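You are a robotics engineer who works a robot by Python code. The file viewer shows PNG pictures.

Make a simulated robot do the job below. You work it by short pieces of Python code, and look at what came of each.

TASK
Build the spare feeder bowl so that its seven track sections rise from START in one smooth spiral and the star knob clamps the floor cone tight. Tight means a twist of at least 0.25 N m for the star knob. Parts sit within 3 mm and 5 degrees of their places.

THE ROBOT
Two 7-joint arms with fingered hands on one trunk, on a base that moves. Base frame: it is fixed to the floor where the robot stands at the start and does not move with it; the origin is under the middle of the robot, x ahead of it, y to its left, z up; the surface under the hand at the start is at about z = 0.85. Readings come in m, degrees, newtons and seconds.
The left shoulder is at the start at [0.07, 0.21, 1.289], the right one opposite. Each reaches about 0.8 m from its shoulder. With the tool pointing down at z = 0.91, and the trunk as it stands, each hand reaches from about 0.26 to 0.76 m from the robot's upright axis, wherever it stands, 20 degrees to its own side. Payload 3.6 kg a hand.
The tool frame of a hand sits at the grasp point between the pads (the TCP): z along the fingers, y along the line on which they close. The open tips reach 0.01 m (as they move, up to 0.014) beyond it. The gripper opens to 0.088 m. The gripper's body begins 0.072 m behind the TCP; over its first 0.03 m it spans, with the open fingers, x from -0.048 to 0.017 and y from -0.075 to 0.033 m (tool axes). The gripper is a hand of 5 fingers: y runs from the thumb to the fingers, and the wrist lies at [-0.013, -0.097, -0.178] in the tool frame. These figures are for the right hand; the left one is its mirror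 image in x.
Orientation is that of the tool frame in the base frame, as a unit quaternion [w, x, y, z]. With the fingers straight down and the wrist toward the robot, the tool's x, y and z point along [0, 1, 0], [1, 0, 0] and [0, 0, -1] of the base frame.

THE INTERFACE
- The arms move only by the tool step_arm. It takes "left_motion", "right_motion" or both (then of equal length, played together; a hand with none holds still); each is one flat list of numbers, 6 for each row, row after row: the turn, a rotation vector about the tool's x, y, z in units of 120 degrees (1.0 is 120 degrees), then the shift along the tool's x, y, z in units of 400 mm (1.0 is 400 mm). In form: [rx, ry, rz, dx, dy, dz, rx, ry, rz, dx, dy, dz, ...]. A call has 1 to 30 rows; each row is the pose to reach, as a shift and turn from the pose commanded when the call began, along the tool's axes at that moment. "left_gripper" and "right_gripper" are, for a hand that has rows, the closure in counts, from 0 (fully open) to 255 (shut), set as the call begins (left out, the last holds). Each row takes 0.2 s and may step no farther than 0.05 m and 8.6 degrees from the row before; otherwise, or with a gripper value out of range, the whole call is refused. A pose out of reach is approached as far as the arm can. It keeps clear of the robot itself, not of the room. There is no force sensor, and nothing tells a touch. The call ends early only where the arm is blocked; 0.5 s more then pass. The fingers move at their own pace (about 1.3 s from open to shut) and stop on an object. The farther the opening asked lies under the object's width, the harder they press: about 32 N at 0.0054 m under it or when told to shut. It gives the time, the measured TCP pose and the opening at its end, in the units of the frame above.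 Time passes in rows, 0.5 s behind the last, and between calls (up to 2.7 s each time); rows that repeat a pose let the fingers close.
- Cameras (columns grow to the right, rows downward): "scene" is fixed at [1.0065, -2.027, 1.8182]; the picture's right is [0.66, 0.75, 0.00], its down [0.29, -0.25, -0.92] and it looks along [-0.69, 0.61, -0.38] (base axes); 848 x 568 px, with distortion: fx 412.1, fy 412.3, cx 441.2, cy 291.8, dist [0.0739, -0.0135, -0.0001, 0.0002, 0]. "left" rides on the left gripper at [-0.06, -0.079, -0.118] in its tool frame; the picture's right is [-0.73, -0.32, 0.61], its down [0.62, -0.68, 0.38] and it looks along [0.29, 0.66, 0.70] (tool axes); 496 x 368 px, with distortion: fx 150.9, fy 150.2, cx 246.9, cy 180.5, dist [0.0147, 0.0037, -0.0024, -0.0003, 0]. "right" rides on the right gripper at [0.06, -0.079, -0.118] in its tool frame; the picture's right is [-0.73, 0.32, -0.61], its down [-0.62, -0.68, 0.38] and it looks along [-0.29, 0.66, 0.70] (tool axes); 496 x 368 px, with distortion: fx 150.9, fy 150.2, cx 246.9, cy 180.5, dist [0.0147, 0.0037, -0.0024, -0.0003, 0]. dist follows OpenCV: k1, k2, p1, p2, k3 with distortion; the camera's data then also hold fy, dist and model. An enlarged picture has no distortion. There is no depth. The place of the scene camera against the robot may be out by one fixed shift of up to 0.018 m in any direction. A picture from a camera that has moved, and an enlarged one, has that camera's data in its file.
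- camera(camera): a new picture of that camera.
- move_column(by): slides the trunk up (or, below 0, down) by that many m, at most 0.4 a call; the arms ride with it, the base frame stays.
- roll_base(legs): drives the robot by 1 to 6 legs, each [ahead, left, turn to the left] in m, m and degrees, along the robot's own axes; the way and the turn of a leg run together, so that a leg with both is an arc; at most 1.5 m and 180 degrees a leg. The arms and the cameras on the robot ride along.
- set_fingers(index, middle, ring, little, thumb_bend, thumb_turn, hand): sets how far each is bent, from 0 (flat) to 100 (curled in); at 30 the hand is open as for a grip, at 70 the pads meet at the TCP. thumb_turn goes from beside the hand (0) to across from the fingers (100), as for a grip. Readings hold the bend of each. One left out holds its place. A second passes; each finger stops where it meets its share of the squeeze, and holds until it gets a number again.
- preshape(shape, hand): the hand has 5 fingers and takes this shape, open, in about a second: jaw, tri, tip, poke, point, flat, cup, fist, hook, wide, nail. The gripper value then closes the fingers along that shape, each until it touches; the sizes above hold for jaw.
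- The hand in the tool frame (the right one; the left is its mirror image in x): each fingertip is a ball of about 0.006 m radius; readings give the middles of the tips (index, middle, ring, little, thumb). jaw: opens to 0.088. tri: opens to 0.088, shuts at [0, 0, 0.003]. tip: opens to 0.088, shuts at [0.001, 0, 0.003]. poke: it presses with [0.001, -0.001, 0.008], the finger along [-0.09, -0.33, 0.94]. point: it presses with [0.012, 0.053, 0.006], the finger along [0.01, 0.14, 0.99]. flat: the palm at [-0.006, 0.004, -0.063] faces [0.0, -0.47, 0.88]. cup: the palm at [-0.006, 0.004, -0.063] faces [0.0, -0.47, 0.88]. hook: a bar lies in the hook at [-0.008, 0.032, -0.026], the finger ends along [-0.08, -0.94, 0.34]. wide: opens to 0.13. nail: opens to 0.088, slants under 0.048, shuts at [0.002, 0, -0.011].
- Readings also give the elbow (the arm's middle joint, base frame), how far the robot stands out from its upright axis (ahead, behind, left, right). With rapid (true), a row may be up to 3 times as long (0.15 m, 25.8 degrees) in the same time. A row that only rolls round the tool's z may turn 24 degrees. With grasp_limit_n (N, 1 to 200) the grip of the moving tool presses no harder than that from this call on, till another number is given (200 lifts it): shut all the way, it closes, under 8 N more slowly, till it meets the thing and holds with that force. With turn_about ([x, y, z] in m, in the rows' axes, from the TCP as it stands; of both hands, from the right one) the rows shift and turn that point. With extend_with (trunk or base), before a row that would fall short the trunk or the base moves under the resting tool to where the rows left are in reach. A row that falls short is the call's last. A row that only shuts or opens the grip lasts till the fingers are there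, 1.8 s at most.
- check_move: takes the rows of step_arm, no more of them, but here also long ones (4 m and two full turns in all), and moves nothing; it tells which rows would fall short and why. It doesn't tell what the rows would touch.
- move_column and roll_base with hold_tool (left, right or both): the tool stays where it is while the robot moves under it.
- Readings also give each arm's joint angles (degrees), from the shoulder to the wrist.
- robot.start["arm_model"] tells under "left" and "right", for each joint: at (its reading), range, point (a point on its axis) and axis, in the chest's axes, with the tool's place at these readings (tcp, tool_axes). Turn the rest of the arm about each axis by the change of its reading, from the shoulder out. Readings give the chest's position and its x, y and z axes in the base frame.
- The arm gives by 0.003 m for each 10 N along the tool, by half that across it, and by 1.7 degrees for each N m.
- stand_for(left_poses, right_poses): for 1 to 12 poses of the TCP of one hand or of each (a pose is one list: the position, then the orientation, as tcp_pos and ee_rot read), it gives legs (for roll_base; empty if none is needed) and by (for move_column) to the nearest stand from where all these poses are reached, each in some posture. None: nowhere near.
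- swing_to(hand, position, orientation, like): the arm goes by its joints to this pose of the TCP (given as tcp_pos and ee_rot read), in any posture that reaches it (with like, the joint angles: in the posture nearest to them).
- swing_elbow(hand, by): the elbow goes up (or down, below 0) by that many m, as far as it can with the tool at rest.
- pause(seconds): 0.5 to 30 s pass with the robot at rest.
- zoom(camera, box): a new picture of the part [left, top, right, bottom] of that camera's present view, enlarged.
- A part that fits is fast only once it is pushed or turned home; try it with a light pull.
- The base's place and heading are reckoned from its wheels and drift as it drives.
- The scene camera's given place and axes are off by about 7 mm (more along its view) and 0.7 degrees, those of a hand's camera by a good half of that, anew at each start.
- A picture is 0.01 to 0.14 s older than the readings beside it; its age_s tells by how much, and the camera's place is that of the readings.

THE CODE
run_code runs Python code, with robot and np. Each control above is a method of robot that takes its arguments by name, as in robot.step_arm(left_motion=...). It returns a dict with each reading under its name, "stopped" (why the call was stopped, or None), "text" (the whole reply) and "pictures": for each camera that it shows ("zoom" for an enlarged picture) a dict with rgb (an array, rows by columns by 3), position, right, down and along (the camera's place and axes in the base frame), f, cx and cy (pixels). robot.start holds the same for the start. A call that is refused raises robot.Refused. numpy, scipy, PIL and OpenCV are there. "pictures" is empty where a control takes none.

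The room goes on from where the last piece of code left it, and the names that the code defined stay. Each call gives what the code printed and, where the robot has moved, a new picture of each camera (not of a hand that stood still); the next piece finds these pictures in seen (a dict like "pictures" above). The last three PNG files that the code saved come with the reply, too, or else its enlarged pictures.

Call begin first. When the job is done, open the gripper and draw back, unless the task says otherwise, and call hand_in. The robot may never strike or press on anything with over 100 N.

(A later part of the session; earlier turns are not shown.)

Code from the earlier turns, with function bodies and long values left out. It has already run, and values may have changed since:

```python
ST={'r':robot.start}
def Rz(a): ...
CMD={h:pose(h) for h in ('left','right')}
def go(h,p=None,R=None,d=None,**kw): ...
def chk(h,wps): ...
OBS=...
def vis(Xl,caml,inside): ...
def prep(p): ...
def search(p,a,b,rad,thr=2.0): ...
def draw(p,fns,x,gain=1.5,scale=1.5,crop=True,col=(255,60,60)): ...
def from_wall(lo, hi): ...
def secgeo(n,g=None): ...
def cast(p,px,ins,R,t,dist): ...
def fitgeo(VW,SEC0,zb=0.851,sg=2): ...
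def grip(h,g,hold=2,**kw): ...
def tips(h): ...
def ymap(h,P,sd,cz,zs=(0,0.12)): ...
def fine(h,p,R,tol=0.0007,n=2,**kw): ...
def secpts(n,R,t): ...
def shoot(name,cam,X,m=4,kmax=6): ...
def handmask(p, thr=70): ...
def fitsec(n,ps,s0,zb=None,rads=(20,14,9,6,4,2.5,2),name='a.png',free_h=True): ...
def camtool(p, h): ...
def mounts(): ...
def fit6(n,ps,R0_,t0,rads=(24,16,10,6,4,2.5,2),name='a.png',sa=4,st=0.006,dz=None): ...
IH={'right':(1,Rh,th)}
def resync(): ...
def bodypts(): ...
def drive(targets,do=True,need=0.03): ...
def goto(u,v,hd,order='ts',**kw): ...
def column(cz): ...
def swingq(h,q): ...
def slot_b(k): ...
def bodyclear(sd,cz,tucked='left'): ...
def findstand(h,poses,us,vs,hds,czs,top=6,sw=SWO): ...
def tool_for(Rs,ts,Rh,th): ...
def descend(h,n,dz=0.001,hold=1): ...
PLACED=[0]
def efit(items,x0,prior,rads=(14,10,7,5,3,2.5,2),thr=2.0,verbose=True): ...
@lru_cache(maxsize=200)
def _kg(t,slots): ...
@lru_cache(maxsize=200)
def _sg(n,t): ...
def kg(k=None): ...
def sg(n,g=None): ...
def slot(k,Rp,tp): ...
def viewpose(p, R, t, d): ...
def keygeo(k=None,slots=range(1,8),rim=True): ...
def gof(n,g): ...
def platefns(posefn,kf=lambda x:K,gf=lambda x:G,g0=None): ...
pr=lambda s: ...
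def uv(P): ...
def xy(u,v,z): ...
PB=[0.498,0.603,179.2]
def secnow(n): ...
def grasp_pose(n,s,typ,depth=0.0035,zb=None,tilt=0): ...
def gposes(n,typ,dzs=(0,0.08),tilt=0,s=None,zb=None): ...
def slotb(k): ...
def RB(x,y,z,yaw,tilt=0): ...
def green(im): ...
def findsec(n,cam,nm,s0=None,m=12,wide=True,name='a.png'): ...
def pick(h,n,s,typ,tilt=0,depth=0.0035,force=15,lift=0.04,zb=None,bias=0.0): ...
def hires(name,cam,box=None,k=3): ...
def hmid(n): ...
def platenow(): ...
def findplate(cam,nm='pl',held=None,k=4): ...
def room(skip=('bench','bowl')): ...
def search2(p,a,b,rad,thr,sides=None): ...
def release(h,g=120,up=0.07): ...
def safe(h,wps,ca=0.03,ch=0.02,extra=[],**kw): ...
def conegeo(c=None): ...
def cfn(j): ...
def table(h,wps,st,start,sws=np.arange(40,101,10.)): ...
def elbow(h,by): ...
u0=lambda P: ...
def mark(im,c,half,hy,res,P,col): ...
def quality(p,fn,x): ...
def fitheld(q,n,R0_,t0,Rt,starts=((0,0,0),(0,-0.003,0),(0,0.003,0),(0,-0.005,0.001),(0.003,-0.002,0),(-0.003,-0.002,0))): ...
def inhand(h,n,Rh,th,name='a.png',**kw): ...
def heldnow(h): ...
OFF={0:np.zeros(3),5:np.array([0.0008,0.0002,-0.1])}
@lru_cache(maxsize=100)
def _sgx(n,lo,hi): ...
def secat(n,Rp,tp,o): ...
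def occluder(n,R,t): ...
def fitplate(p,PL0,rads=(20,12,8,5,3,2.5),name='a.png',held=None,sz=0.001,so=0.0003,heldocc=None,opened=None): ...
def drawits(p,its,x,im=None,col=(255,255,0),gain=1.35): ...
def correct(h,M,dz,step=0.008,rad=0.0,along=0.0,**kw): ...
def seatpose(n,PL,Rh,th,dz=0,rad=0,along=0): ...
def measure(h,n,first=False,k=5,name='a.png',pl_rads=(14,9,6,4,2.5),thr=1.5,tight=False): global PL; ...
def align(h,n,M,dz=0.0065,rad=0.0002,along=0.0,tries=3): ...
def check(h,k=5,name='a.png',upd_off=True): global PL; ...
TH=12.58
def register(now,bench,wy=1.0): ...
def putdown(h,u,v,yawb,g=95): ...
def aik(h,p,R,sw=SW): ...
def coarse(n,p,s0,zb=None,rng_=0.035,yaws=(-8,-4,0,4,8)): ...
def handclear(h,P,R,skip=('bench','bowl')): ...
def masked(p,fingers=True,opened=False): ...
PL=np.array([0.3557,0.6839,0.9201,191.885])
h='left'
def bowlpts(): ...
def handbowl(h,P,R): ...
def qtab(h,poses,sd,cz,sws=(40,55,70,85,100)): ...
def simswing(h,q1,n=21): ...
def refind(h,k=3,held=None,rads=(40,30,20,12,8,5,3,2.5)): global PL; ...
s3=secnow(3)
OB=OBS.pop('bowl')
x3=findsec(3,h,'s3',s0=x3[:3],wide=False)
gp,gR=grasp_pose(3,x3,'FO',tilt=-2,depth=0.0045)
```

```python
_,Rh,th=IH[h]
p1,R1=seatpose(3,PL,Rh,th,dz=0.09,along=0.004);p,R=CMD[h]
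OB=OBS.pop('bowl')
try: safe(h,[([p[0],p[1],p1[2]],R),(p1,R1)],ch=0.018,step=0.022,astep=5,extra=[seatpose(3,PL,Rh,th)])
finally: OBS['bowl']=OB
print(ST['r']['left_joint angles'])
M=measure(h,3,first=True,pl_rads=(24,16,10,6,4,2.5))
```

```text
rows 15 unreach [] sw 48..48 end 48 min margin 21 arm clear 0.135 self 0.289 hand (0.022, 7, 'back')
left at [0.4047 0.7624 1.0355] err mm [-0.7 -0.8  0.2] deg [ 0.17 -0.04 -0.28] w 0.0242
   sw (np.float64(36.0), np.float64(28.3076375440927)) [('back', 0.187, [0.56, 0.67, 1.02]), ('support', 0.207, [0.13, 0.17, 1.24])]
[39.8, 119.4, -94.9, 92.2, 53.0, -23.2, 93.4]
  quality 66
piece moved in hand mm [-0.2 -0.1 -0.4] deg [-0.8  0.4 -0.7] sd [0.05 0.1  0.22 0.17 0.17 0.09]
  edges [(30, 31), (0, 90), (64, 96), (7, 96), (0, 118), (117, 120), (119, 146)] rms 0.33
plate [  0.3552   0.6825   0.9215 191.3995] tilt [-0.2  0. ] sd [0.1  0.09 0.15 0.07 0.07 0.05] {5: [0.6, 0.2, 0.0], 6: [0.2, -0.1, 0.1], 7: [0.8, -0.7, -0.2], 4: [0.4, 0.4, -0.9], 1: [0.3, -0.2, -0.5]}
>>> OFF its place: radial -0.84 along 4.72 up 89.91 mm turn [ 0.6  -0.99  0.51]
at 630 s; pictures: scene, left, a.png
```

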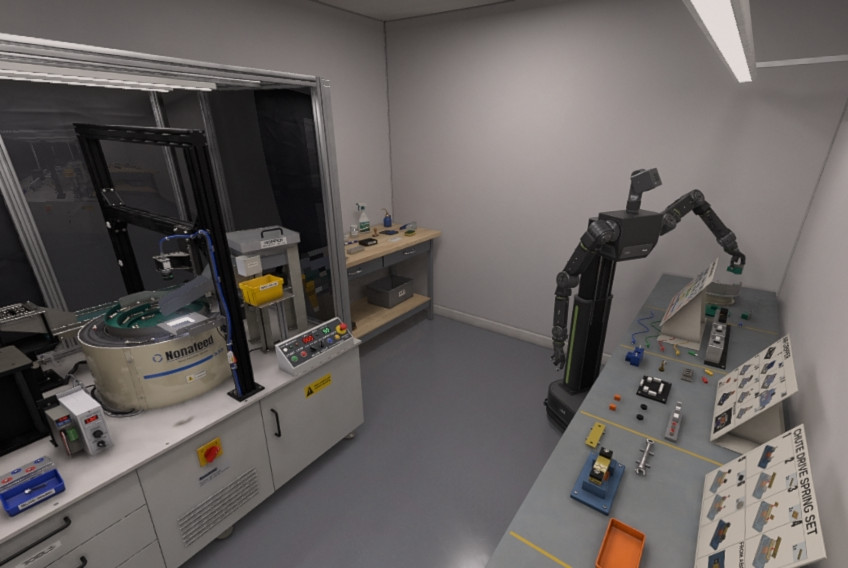

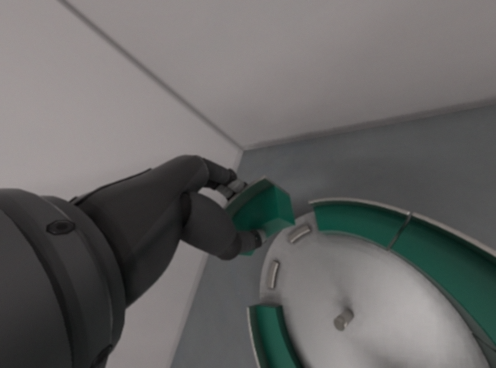

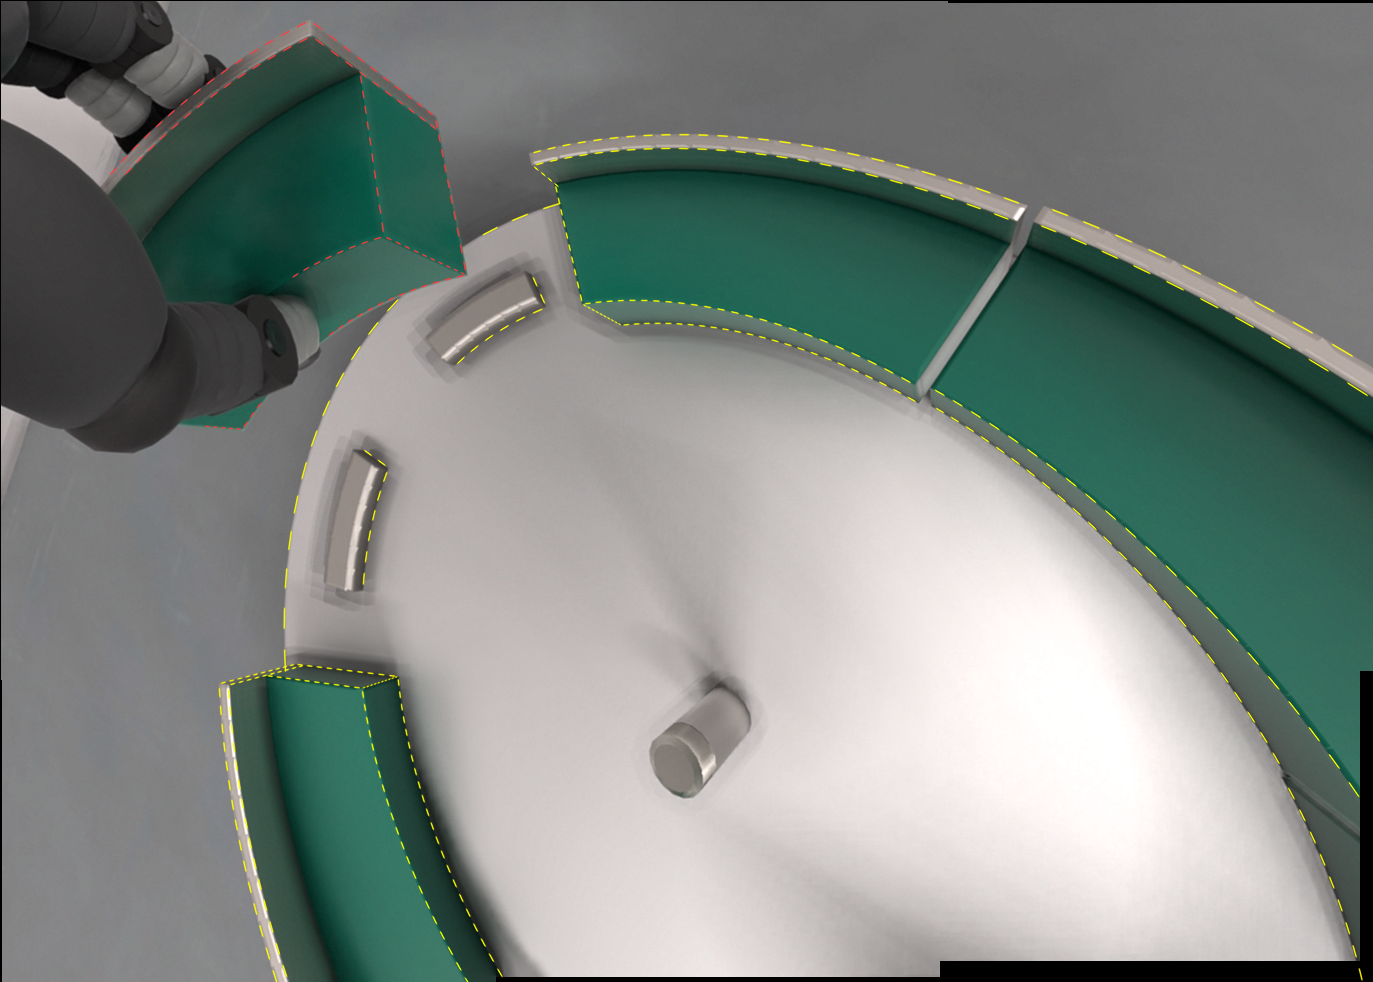

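```python
correct(h,M,0.06,along=0.004,step=0.01);M=measure(h,3,name='b.png')
correct(h,M,0.011,along=0.003,step=0.008);M=measure(h,3,tight=True,k=5,name='b.png')
M=align(h,3,M,dz=0.007,rad=0.0004,along=0.0002,tries=4);print(ST['r']['left_joint angles'])
```

```text
edges [(105, 170)] rms 0.29
piece moved in hand mm [ 0. -0.  0.] deg [0.04 0.05 0.02] sd [0.05 0.09 0.22 0.18 0.17 0.1 ]
  edges [(22, 25), (0, 88), (59, 96), (2, 96), (0, 117), (117, 120), (106, 146)] rms 0.35
plate [  0.3547   0.6806   0.9229 191.4271] tilt [-0.2  -0.06] sd [0.11 0.1  0.12 0.07 0.07 0.06] {5: [0.6, 0.2, -0.0], 6: [0.2, -0.1, 0.1], 7: [0.8, -0.7, -0.2], 4: [0.4, 0.4, -0.9], 1: [0.2, -0.2, -0.4]}
>>> OFF its place: radial 0.13 along 2.54 up 59.65 mm turn [-0.06  0.07  0.25]
  edges [(90, 155)] rms 0.33
piece moved in hand mm [-0.  0. -0.] deg [-0.08  0.01 -0.04] sd [0.08 0.11 0.17 0.15 0.17 0.1 ]
  edges [(14, 15), (0, 90), (34, 96), (0, 96), (0, 118), (85, 120), (74, 146)] rms 0.38
plate [  0.3552   0.6814   0.9226 191.2459] tilt [-0.25 -0.1 ] sd [0.13 0.12 0.09 0.08 0.07 0.06] {5: [0.6, 0.2, -0.0], 6: [0.1, -0.1, 0.2], 7: [0.8, -0.7, -0.2], 4: [0.5, 0.4, -1.0], 1: [0.0, -0.3, -0.2]}
>>> OFF its place: radial 0.61 along 2.82 up 11.17 mm turn [-0.07 -0.02 -0.05]
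  edges [(87, 153)] rms 0.30
piece moved in hand mm [-0.1 -0.1 -0.1] deg [ 0.07 -0.12 -0.01] sd [0.07 0.1  0.15 0.13 0.15 0.09]
  edges [(14, 16), (0, 90), (33, 96), (0, 96), (0, 118), (85, 120), (69, 146)] rms 0.40
plate [  0.355    0.6822   0.9227 191.4419] tilt [-0.24 -0.01] sd [0.12 0.12 0.07 0.08 0.06 0.05] {5: [0.6, 0.2, 0.0], 6: [0.1, -0.1, 0.2], 7: [0.8, -0.7, -0.2], 4: [0.5, 0.4, -1.0], 1: [-0.0, -0.3, -0.2]}
>>> OFF its place: radial 0.13 along 0.60 up 6.24 mm turn [-0.13  0.03 -0.2 ]
[50.6, 107.9, -110.7, 82.8, 38.5, -19.5, 107.7]
at 636 s; pictures: scene, left, b.png, a.png
```

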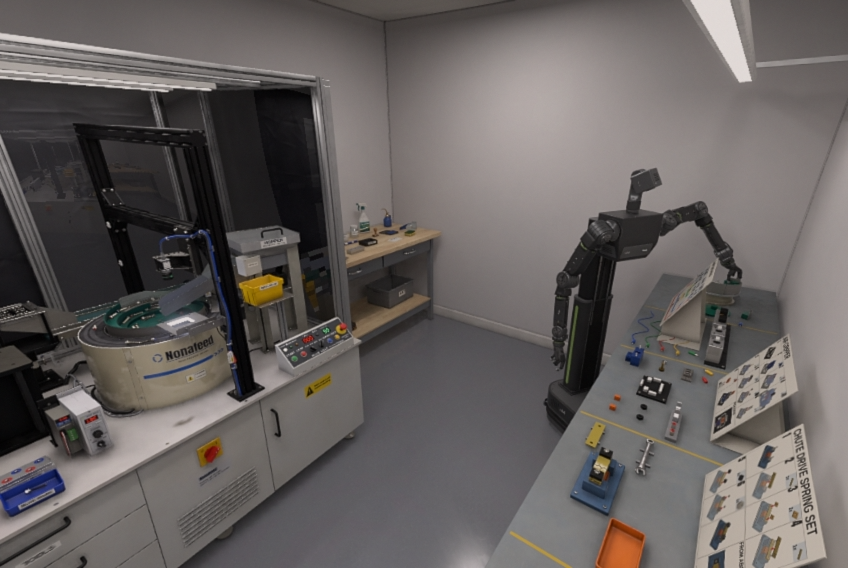

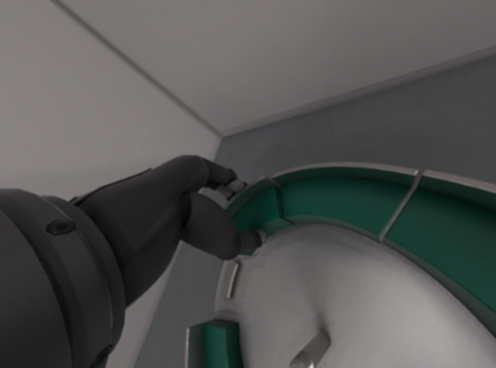

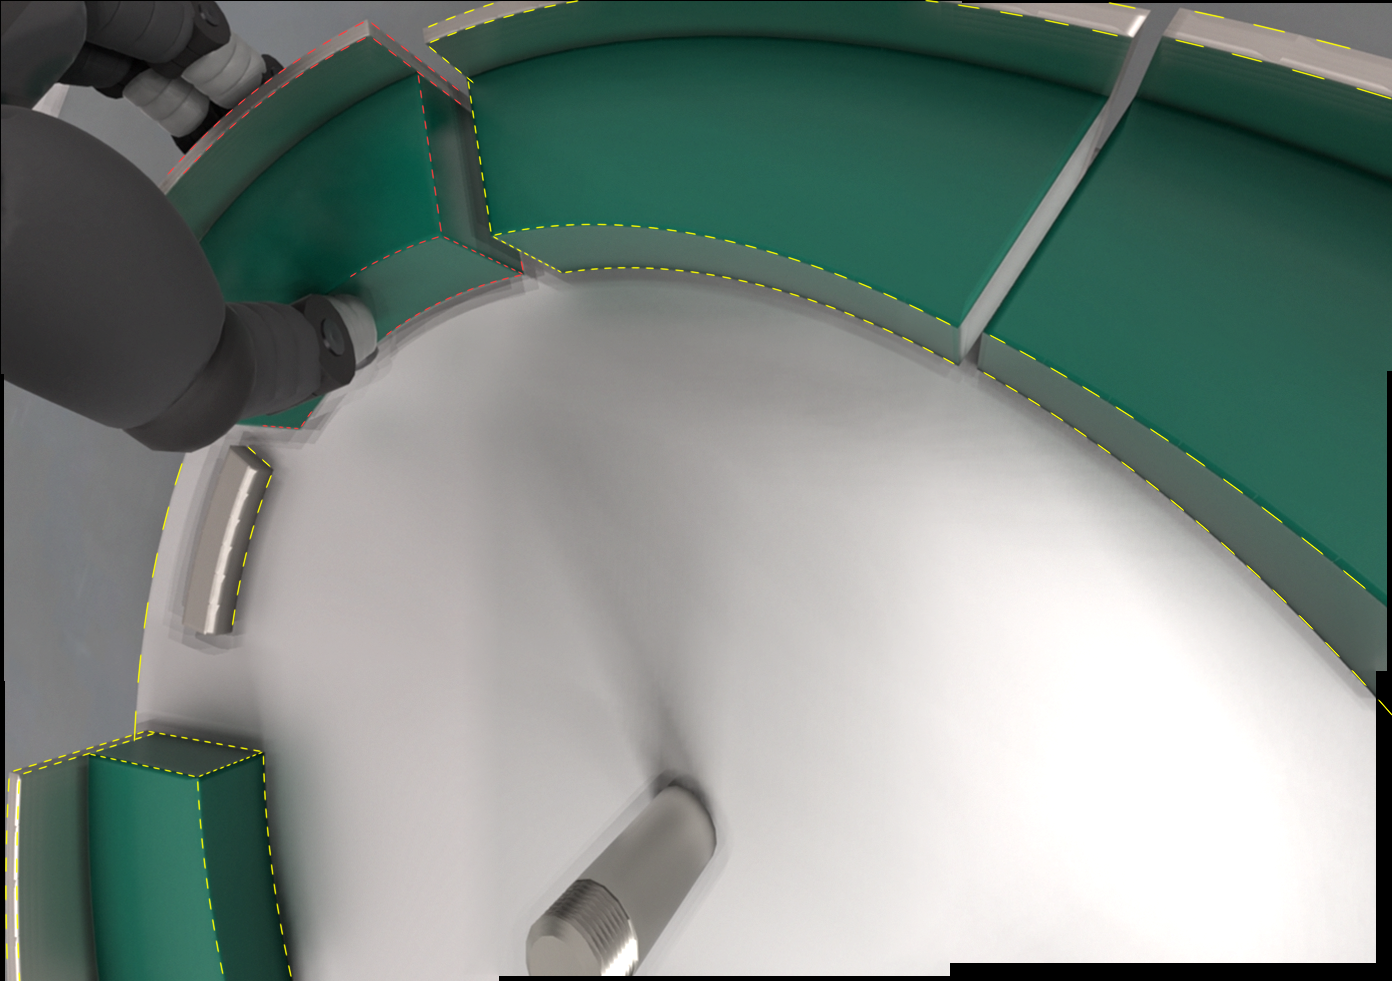

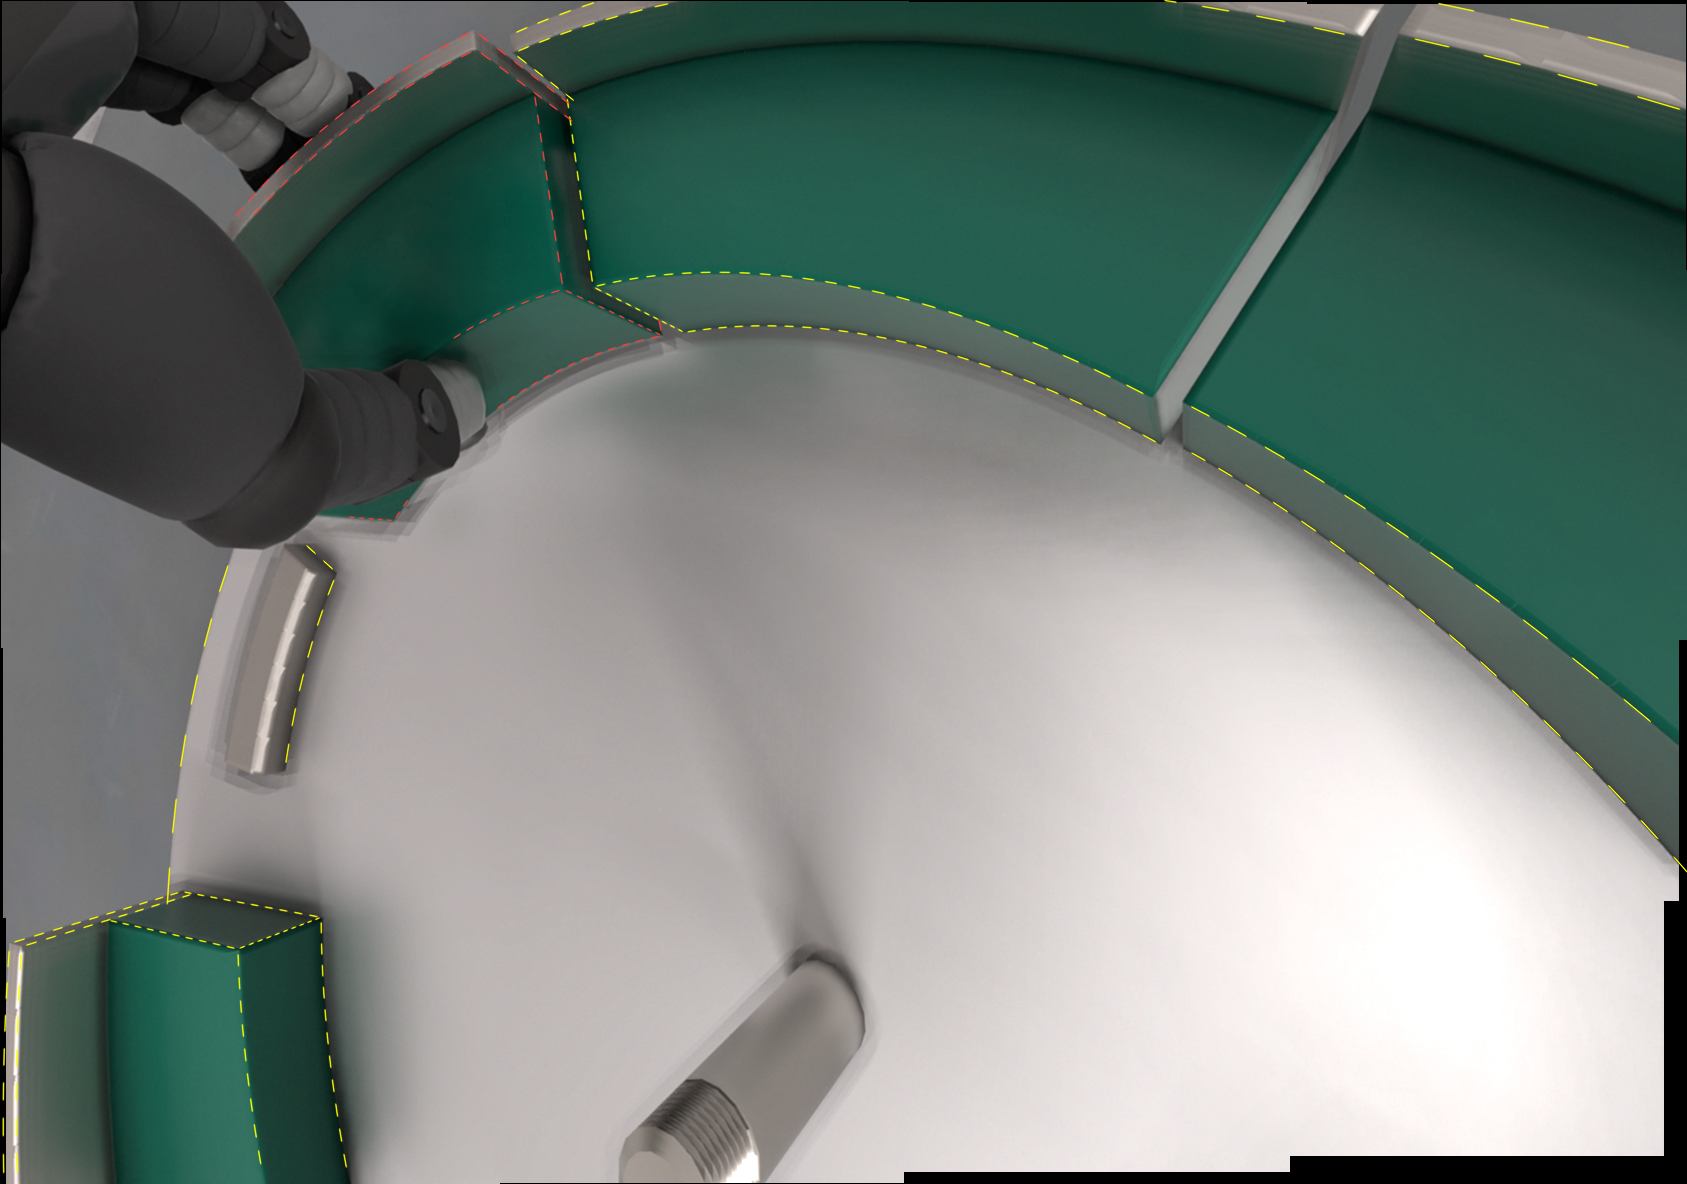

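```python
go(h,d=M['Rk']@[0.0002,-0.0004,-(M['e'][2]+0.0018)],step=0.0015,hold=2);M=measure(h,3,tight=True,k=5)
```

```text
left at [0.4089 0.7605 0.9467] err mm [ 0.2 -1.6  2.2] deg [-0.06 -0.02 -0.27] w 0.0232
  edges [(79, 144)] rms 0.35
piece moved in hand mm [ 0.3 -0.1 -0.2] deg [-0.15  0.3   0.91] sd [0.08 0.12 0.17 0.14 0.17 0.1 ]
  edges [(14, 16), (0, 88), (29, 96), (0, 96), (0, 118), (77, 120), (73, 146)] rms 0.33
plate [  0.3553   0.6819   0.9218 191.3558] tilt [-0.18 -0.03] sd [0.13 0.13 0.1  0.08 0.07 0.05] {5: [0.6, 0.2, -0.0], 6: [0.1, -0.1, 0.2], 7: [0.8, -0.7, -0.2], 4: [0.5, 0.3, -1.0], 1: [-0.0, -0.3, -0.2]}
>>> OFF its place: radial -0.07 along 0.43 up 0.03 mm turn [ 0.17 -0.12 -1.08]
at 638 s; pictures: scene, left, a.png
```

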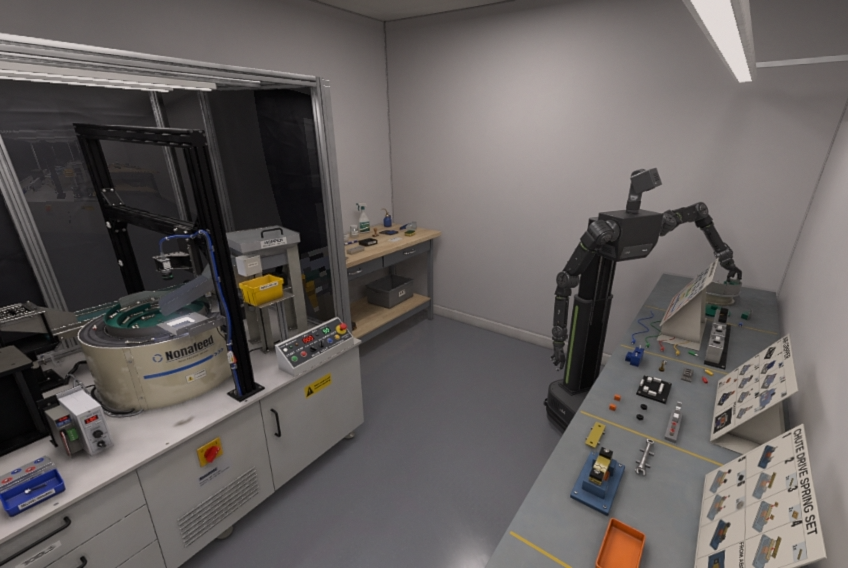

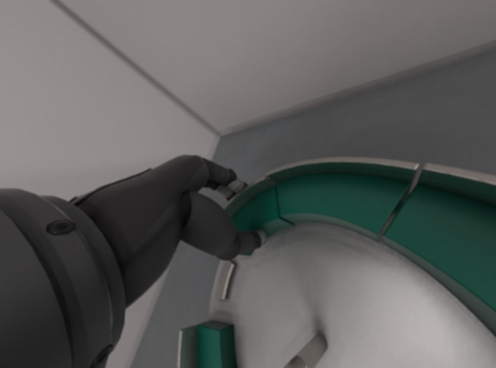

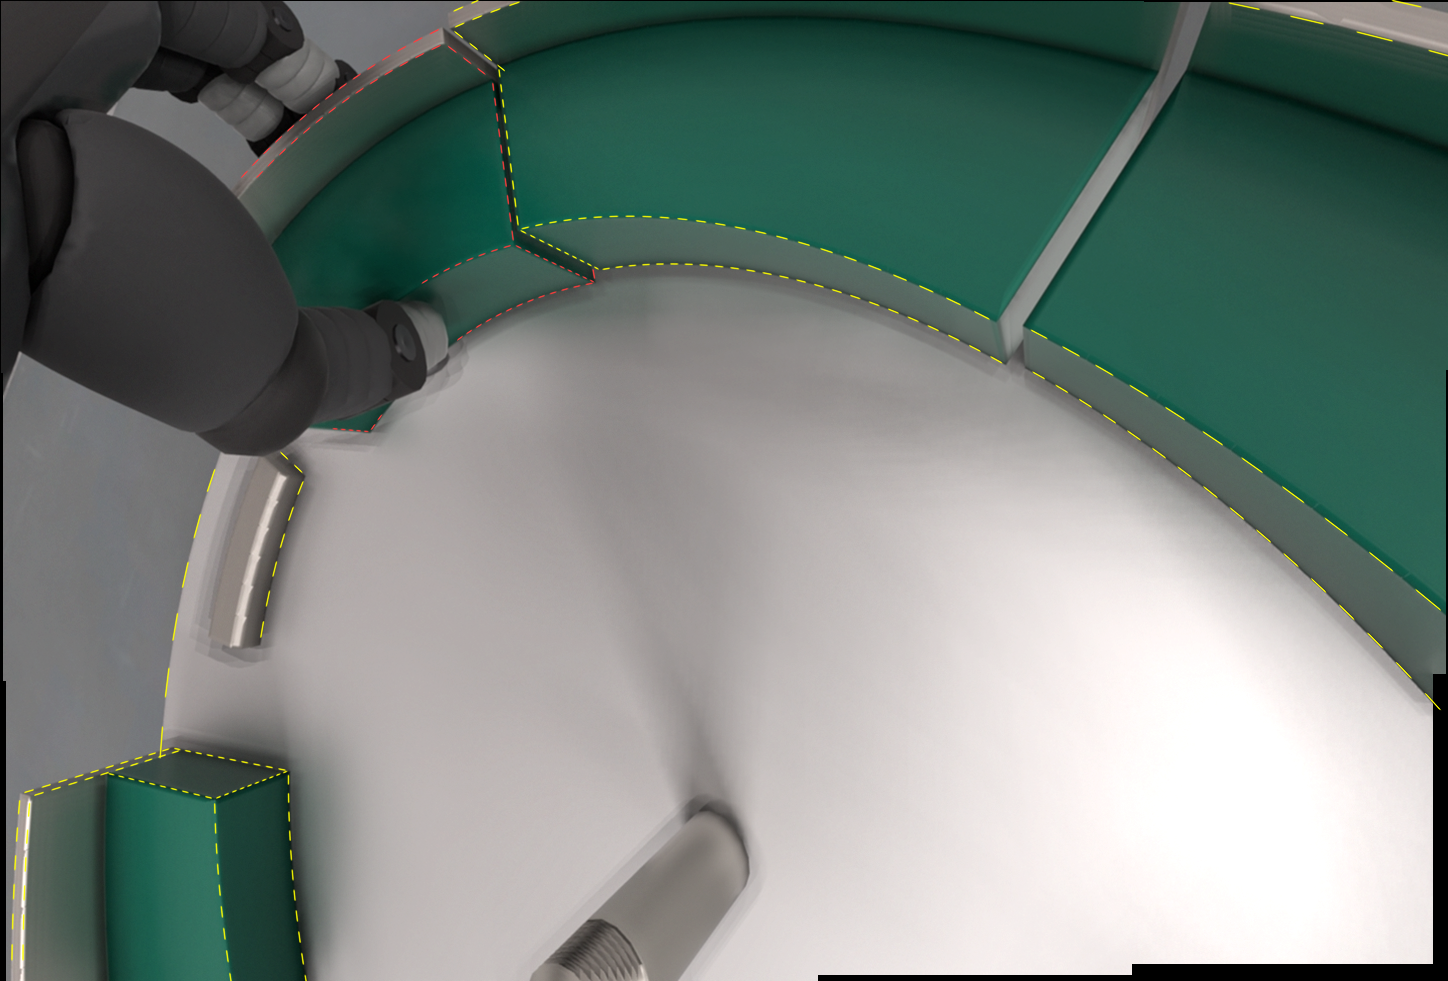

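```python
correct(h,M,0.0012,rad=0.0005,along=0.0002,step=0.002);M=measure(h,3,tight=True,k=5)
```

```text
edges [(81, 145)] rms 0.32
piece moved in hand mm [-0.4 -0.3  0.1] deg [ 0.05 -0.24 -0.48] sd [0.08 0.11 0.15 0.13 0.16 0.09]
  edges [(14, 16), (0, 88), (31, 96), (0, 96), (0, 118), (79, 120), (77, 146)] rms 0.40
plate [  0.3546   0.6803   0.9217 191.3901] tilt [-0.22 -0.06] sd [0.12 0.12 0.08 0.08 0.06 0.05] {5: [0.6, 0.2, -0.0], 6: [0.1, -0.1, 0.2], 7: [0.8, -0.7, -0.2], 4: [0.5, 0.4, -1.0], 1: [0.0, -0.3, -0.2]}
>>> OFF its place: radial 0.49 along 0.42 up 0.48 mm turn [-0.15  0.05  0.63]
at 640 s; pictures: scene, a.png
```

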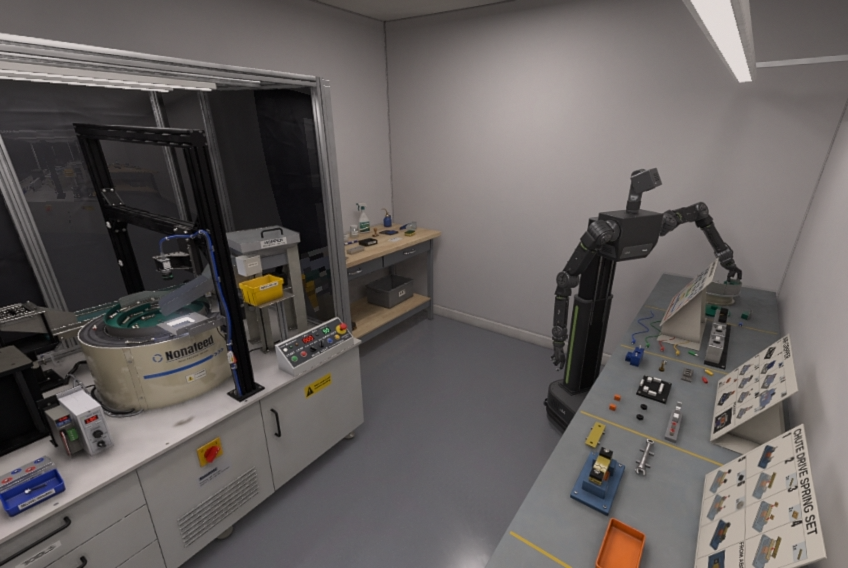

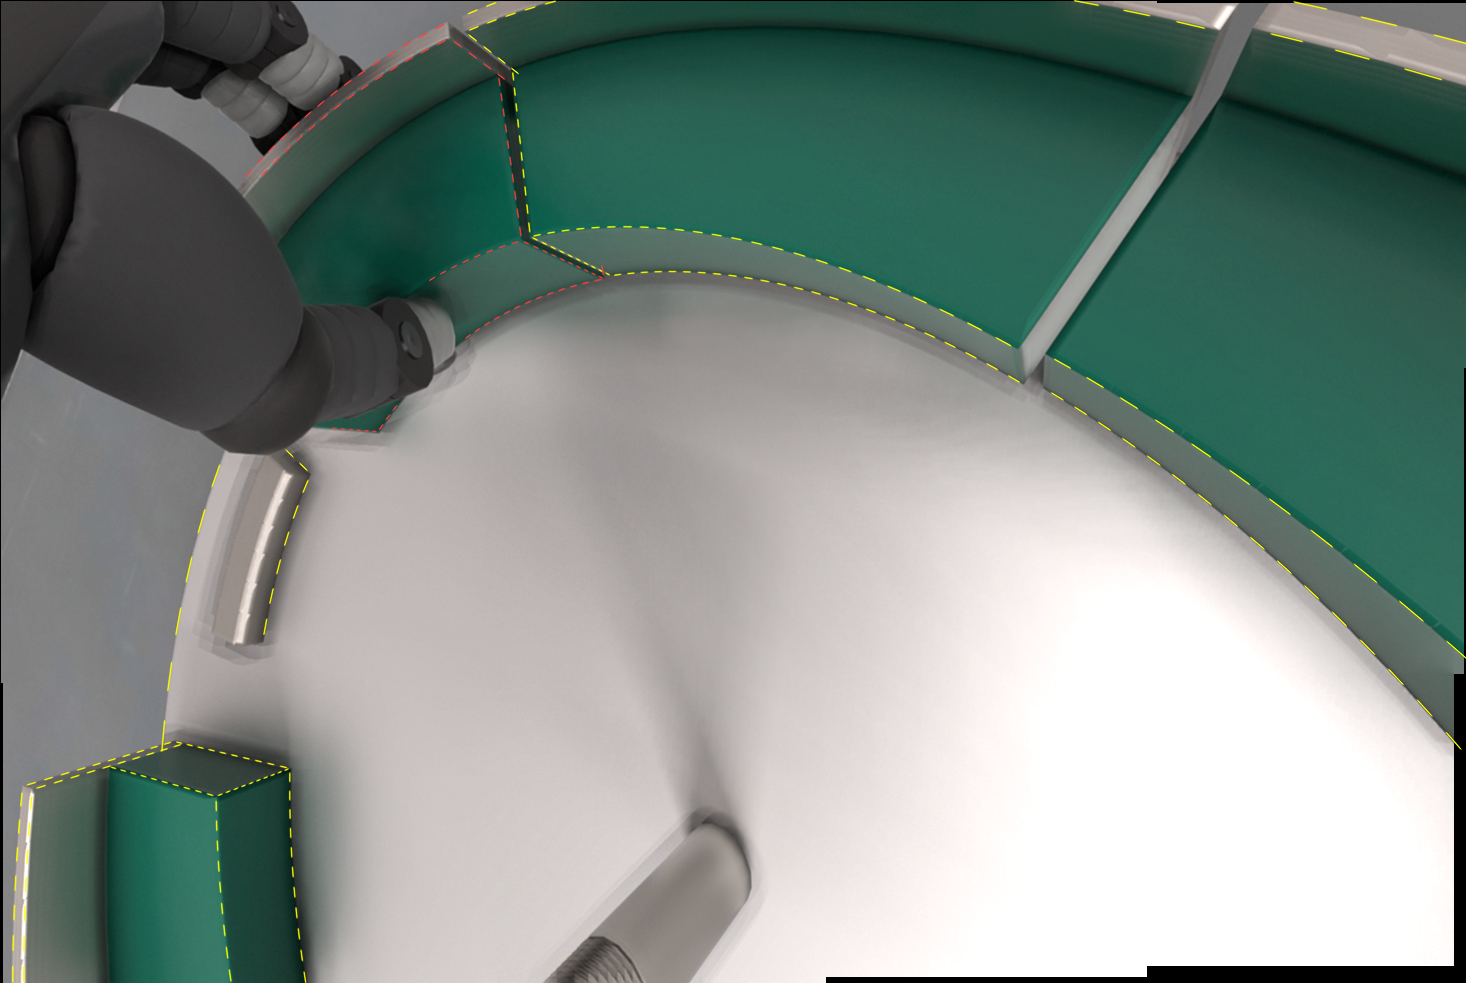

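```python
go(h,d=M['Rk']@[0,-0.0004,-0.0008],quiet=True,hold=1)
release(h,up=0.09); PLACED.append(3); OFF[3]=np.array([0.0005,0.0002,0.4]); IH[h]=None
check(h,name='b.png')
register([PL[0],PL[1],PL[3]],PB);BP=bowlpts()
s2=secnow(2);gp,gR=grasp_pose(2,s2,'FO',depth=0.0045);p,R=CMD[h]
OB=OBS.pop('bowl')
try: safe(h,[(p+[0,0,0.02],R),([gp[0],gp[1],p[2]+0.02],gR),(gp+[0,0,0.1],gR)],step=0.025,extra=[(gp,gR)],grip=100)
finally: OBS['bowl']=OB
print(ST['r']['left_joint angles'])
x2=findsec(2,h,'s2')
```

```text
left at [0.4099 0.7617 1.0358] err mm [ 0.4 -0.6  1. ] deg [-0.01 -0.03  0.07] w 0.0464
  edges [(4, 17), (0, 90), (71, 96), (7, 96), (0, 118), (96, 96), (114, 146), (91, 120)] rms 0.30
plate [  0.3554   0.6803   0.9217 191.4918] tilt [-0.07  0.  ] sd [0.36 0.25 0.18 0.28 0.07 0.06] {5: [0.7, 0.2, 0.1], 6: [0.2, -0.1, 0.1], 7: [0.8, -0.7, -0.2], 4: [0.5, 0.4, -0.9], 1: [0.4, -0.3, -0.7], 3: [0.4, 0.4, 0.6]}
section 5 radial 0.66 along 0.24 yaw 0.08 sd [0.26 0.59 0.39] | free fit: up 0.87 (sd 0.43) tilt [ 0.02 -0.16]
section 6 radial 0.20 along -0.10 yaw 0.13 sd [0.27 0.62 0.46] | free fit: up 0.01 (sd 1.37) tilt [ 0.05 -0.17]
section 7 radial 0.82 along -0.73 yaw -0.16 sd [0.7 0.7 0.7] | free fit: up 0.00 (sd 1.40) tilt [0. 0.]
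section 4 radial 0.49 along 0.41 yaw -0.90 sd [0.38 0.58 0.37] | free fit: up 0.49 (sd 0.49) tilt [-0.13 -0.05]
section 1 radial 0.43 along -0.32 yaw -0.75 sd [0.26 0.46 0.3 ] | free fit: up -1.09 (sd 0.41) tilt [ 0.25 -0.68]
section 3 radial 0.43 along 0.40 yaw 0.56 sd [0.35 0.44 0.28] | free fit: up 0.91 (sd 0.59) tilt [ 0.98 -0.5 ]
map: O [-0.0029 -0.0149  0.    ] TH 12.29 stand [  0.028   0.125 -32.392]
rows 18 unreach [] sw 36..51 end 51 min margin 21 arm clear 0.133 self 0.287 hand (0.066, 5, 'valve')
left at [0.5549 0.5229 0.9691] err mm [2.3 0.6 0.4] deg [ 0.01 -0.16  0.16] w 0.0531
   sw (np.float64(54.0), np.float64(46.62663238488716)) [('back', 0.082, [0.68, 0.41, 1.0]), ('valve', 0.099, [0.66, 0.41, 0.95])]
[28.7, 98.3, -70.3, 98.4, 43.1, -20.8, 68.8]
  edges [(159, 171)] rms 0.33
sec 2 [0.5524 0.524  5.2497] uv [0.6573 0.4083] yaw_b -7.0 z 0.8521 dh 0.1 mm sd [0.06 0.06 0.06 0.29 0.18]
a.png cell 520 450
at 651 s; pictures: scene, left, b.png, a.png
```

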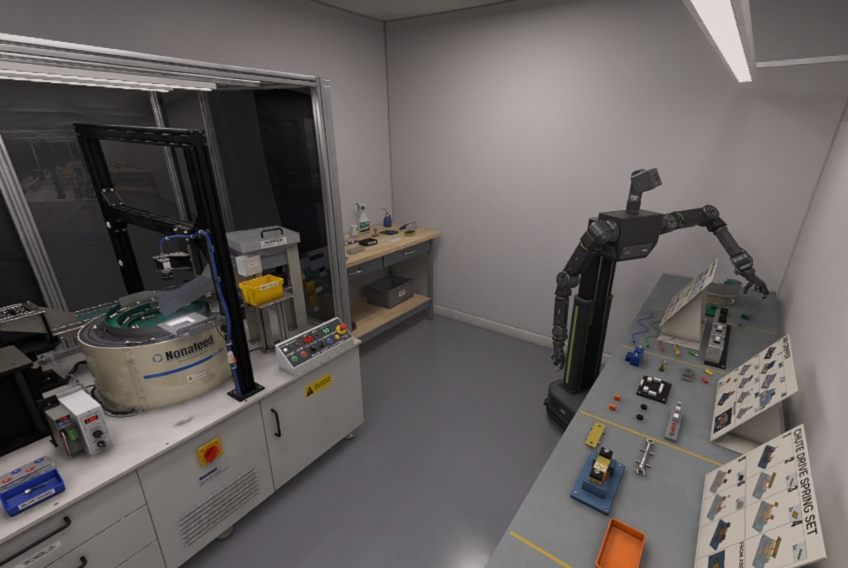

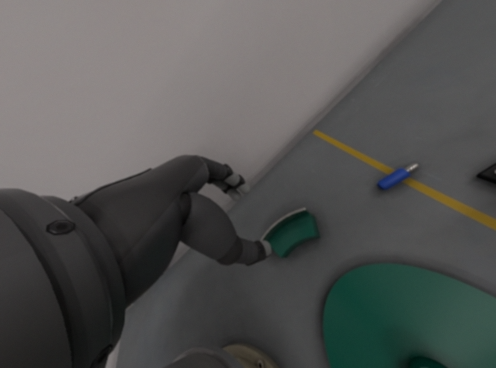

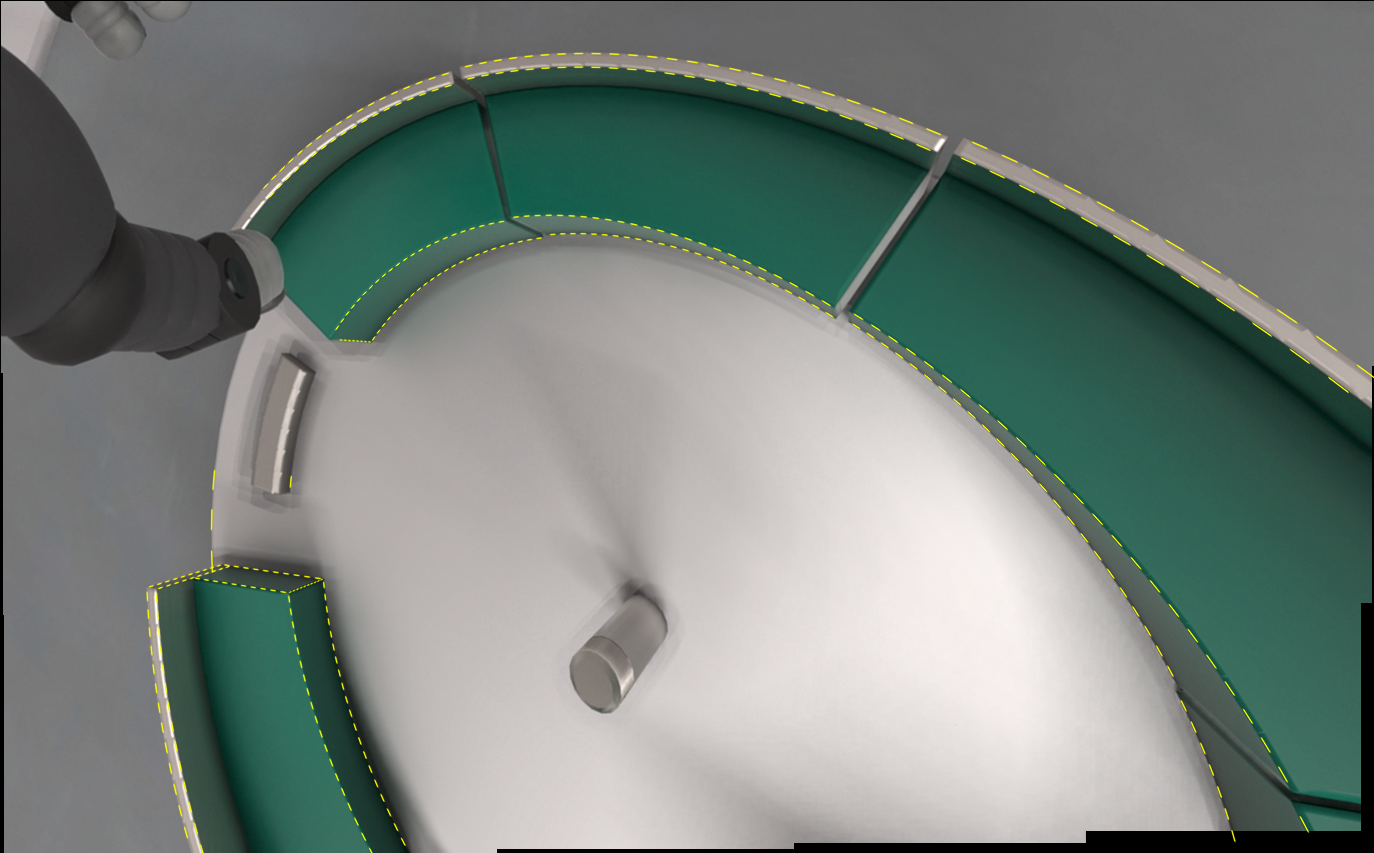

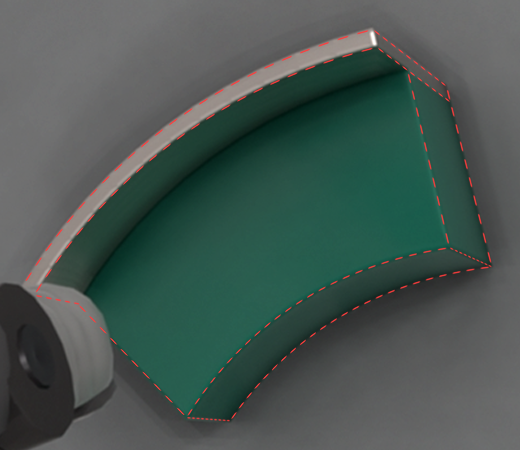

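```python
gp,gR=grasp_pose(2,x2,'FO',depth=0.0045)
fine(h,gp+[0,0,0.04],gR,step=0.015,n=1);print(ST['r']['left_joint angles'])
x2=findsec(2,h,'s2',s0=x2[:3],wide=False,name='b.png')
pick(h,2,x2,'FO',depth=0.0045,force=17,lift=0.04);print(ST['r']['left_joint angles'])
```

```text
left at [0.5511 0.5263 0.9072] uv [0.6565 0.4109 0.9072] err mm [-0.5  2.4 -1.5] deg [ 0.15  0.17 -0.14] sw (np.float64(51.0), np.float64(2.500661643538379)) w 0.0531
[27.8, 90.5, -75.2, 90.3, 29.3, -17.0, 80.2]
  edges [(138, 171)] rms 0.32
sec 2 [0.5518 0.5246 5.3243] uv [0.6568 0.4091] yaw_b -7.0 z 0.8521 dh -0.5 mm sd [0.09 0.06 0.06 0.29 0.17]
b.png cell 617 567
left at [0.5503 0.5249 0.8688] uv [0.6554 0.4097 0.8688] err mm [-0.6  0.4  0.1] deg [ 0.16  0.01 -0.13] sw (np.float64(51.0), np.float64(60.6287628771903)) w 0.0531
closed 0.0249 [ -7.   18.9   4.1   7.7  19.3   3.3  -0.3 -21.1   3.1]
left at [0.5514 0.5248 0.9095] err mm [ 1.4 -0.6  0.4] deg [0.16 0.01 0.09] w 0.0236
  quality 58
in hand t mm [-1.  -0.8 17.2] shift [-1.  -1.6 -0.5] turn (tool xyz) [-0.11  0.26 -0.01] section tilt 0.50
[26.9, 90.7, -74.5, 90.8, 27.5, -17.2, 82.0]
at 662 s; pictures: scene, left, b.png, a.png
```

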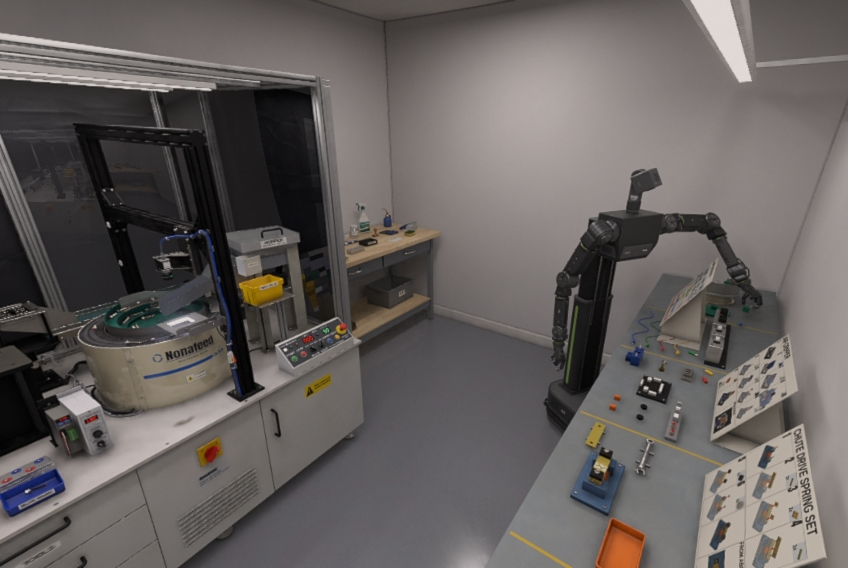

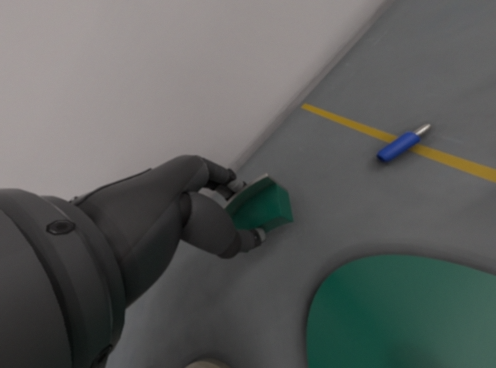

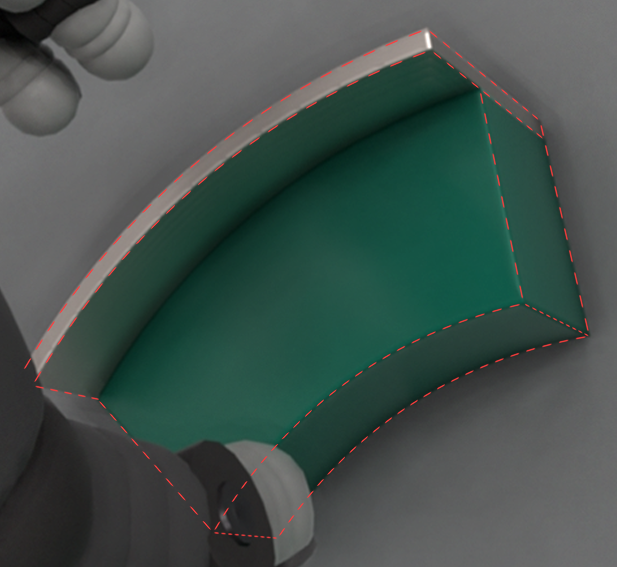

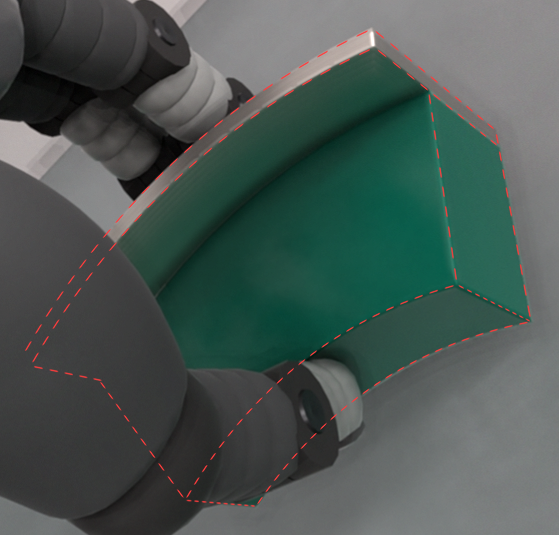

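```python
_,Rh,th=IH[h]
ps,Rs_=seatpose(2,PL,Rh,th);print(handbowl(h,uv(ps),Rz(-TH)@Rs_))
p1,R1=seatpose(2,PL,Rh,th,dz=0.11,rad=0.004);p,R=CMD[h]
OB=OBS.pop('bowl')
try: safe(h,[([p[0],p[1],p1[2]],R),(p1,R1),(p1-[0,0,0.035],R1)],step=0.022,astep=5,extra=[(ps,Rs_)])
finally: OBS['bowl']=OB
print(ST['r']['left_joint angles'])
M=measure(h,2,first=True,pl_rads=(24,16,10,6,4,2.5))
```

```text
[104  73  58  37  44  73  91  41  28  32  11  23  42]
rows 23 unreach [] sw 48..51 end 48 min margin 20 arm clear 0.139 self 0.283 hand (0.093, 12, 'back')
left at [0.3344 0.778  1.013 ] err mm [-0.1  0.6 -0.8] deg [-0.03 -0.08 -0.  ] w 0.0233
   sw (np.float64(36.0), np.float64(30.71471779257834)) [('left', 0.191, [0.49, 0.72, 1.05]), ('leg', 0.205, [0.5, 0.7, 1.0])]
[40.8, 116.8, -97.3, 90.8, 66.9, -47.3, 119.8]
  quality 53
piece moved in hand mm [0.5 0.  0.4] deg [ 0.    1.3  -0.04] sd [0.09 0.11 0.31 0.28 0.15 0.17]
  edges [(12, 13), (59, 96), (5, 96), (0, 96), (0, 128), (68, 96), (116, 131), (116, 120)] rms 0.40
plate [  0.3547   0.6803   0.9225 191.588 ] tilt [-0.16 -0.15] sd [0.08 0.08 0.14 0.08 0.08 0.07] {5: [0.8, 0.2, -0.1], 6: [0.1, -0.1, 0.2], 7: [0.8, -0.7, -0.2], 4: [0.7, 0.2, -1.1], 1: [0.1, -0.1, -0.2], 3: [0.5, 0.3, 0.8]}
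>>> OFF its place: radial 5.41 along 0.25 up 74.93 mm turn [ 1.33 -0.13 -0.05]
at 669 s; pictures: scene, left, a.png
```

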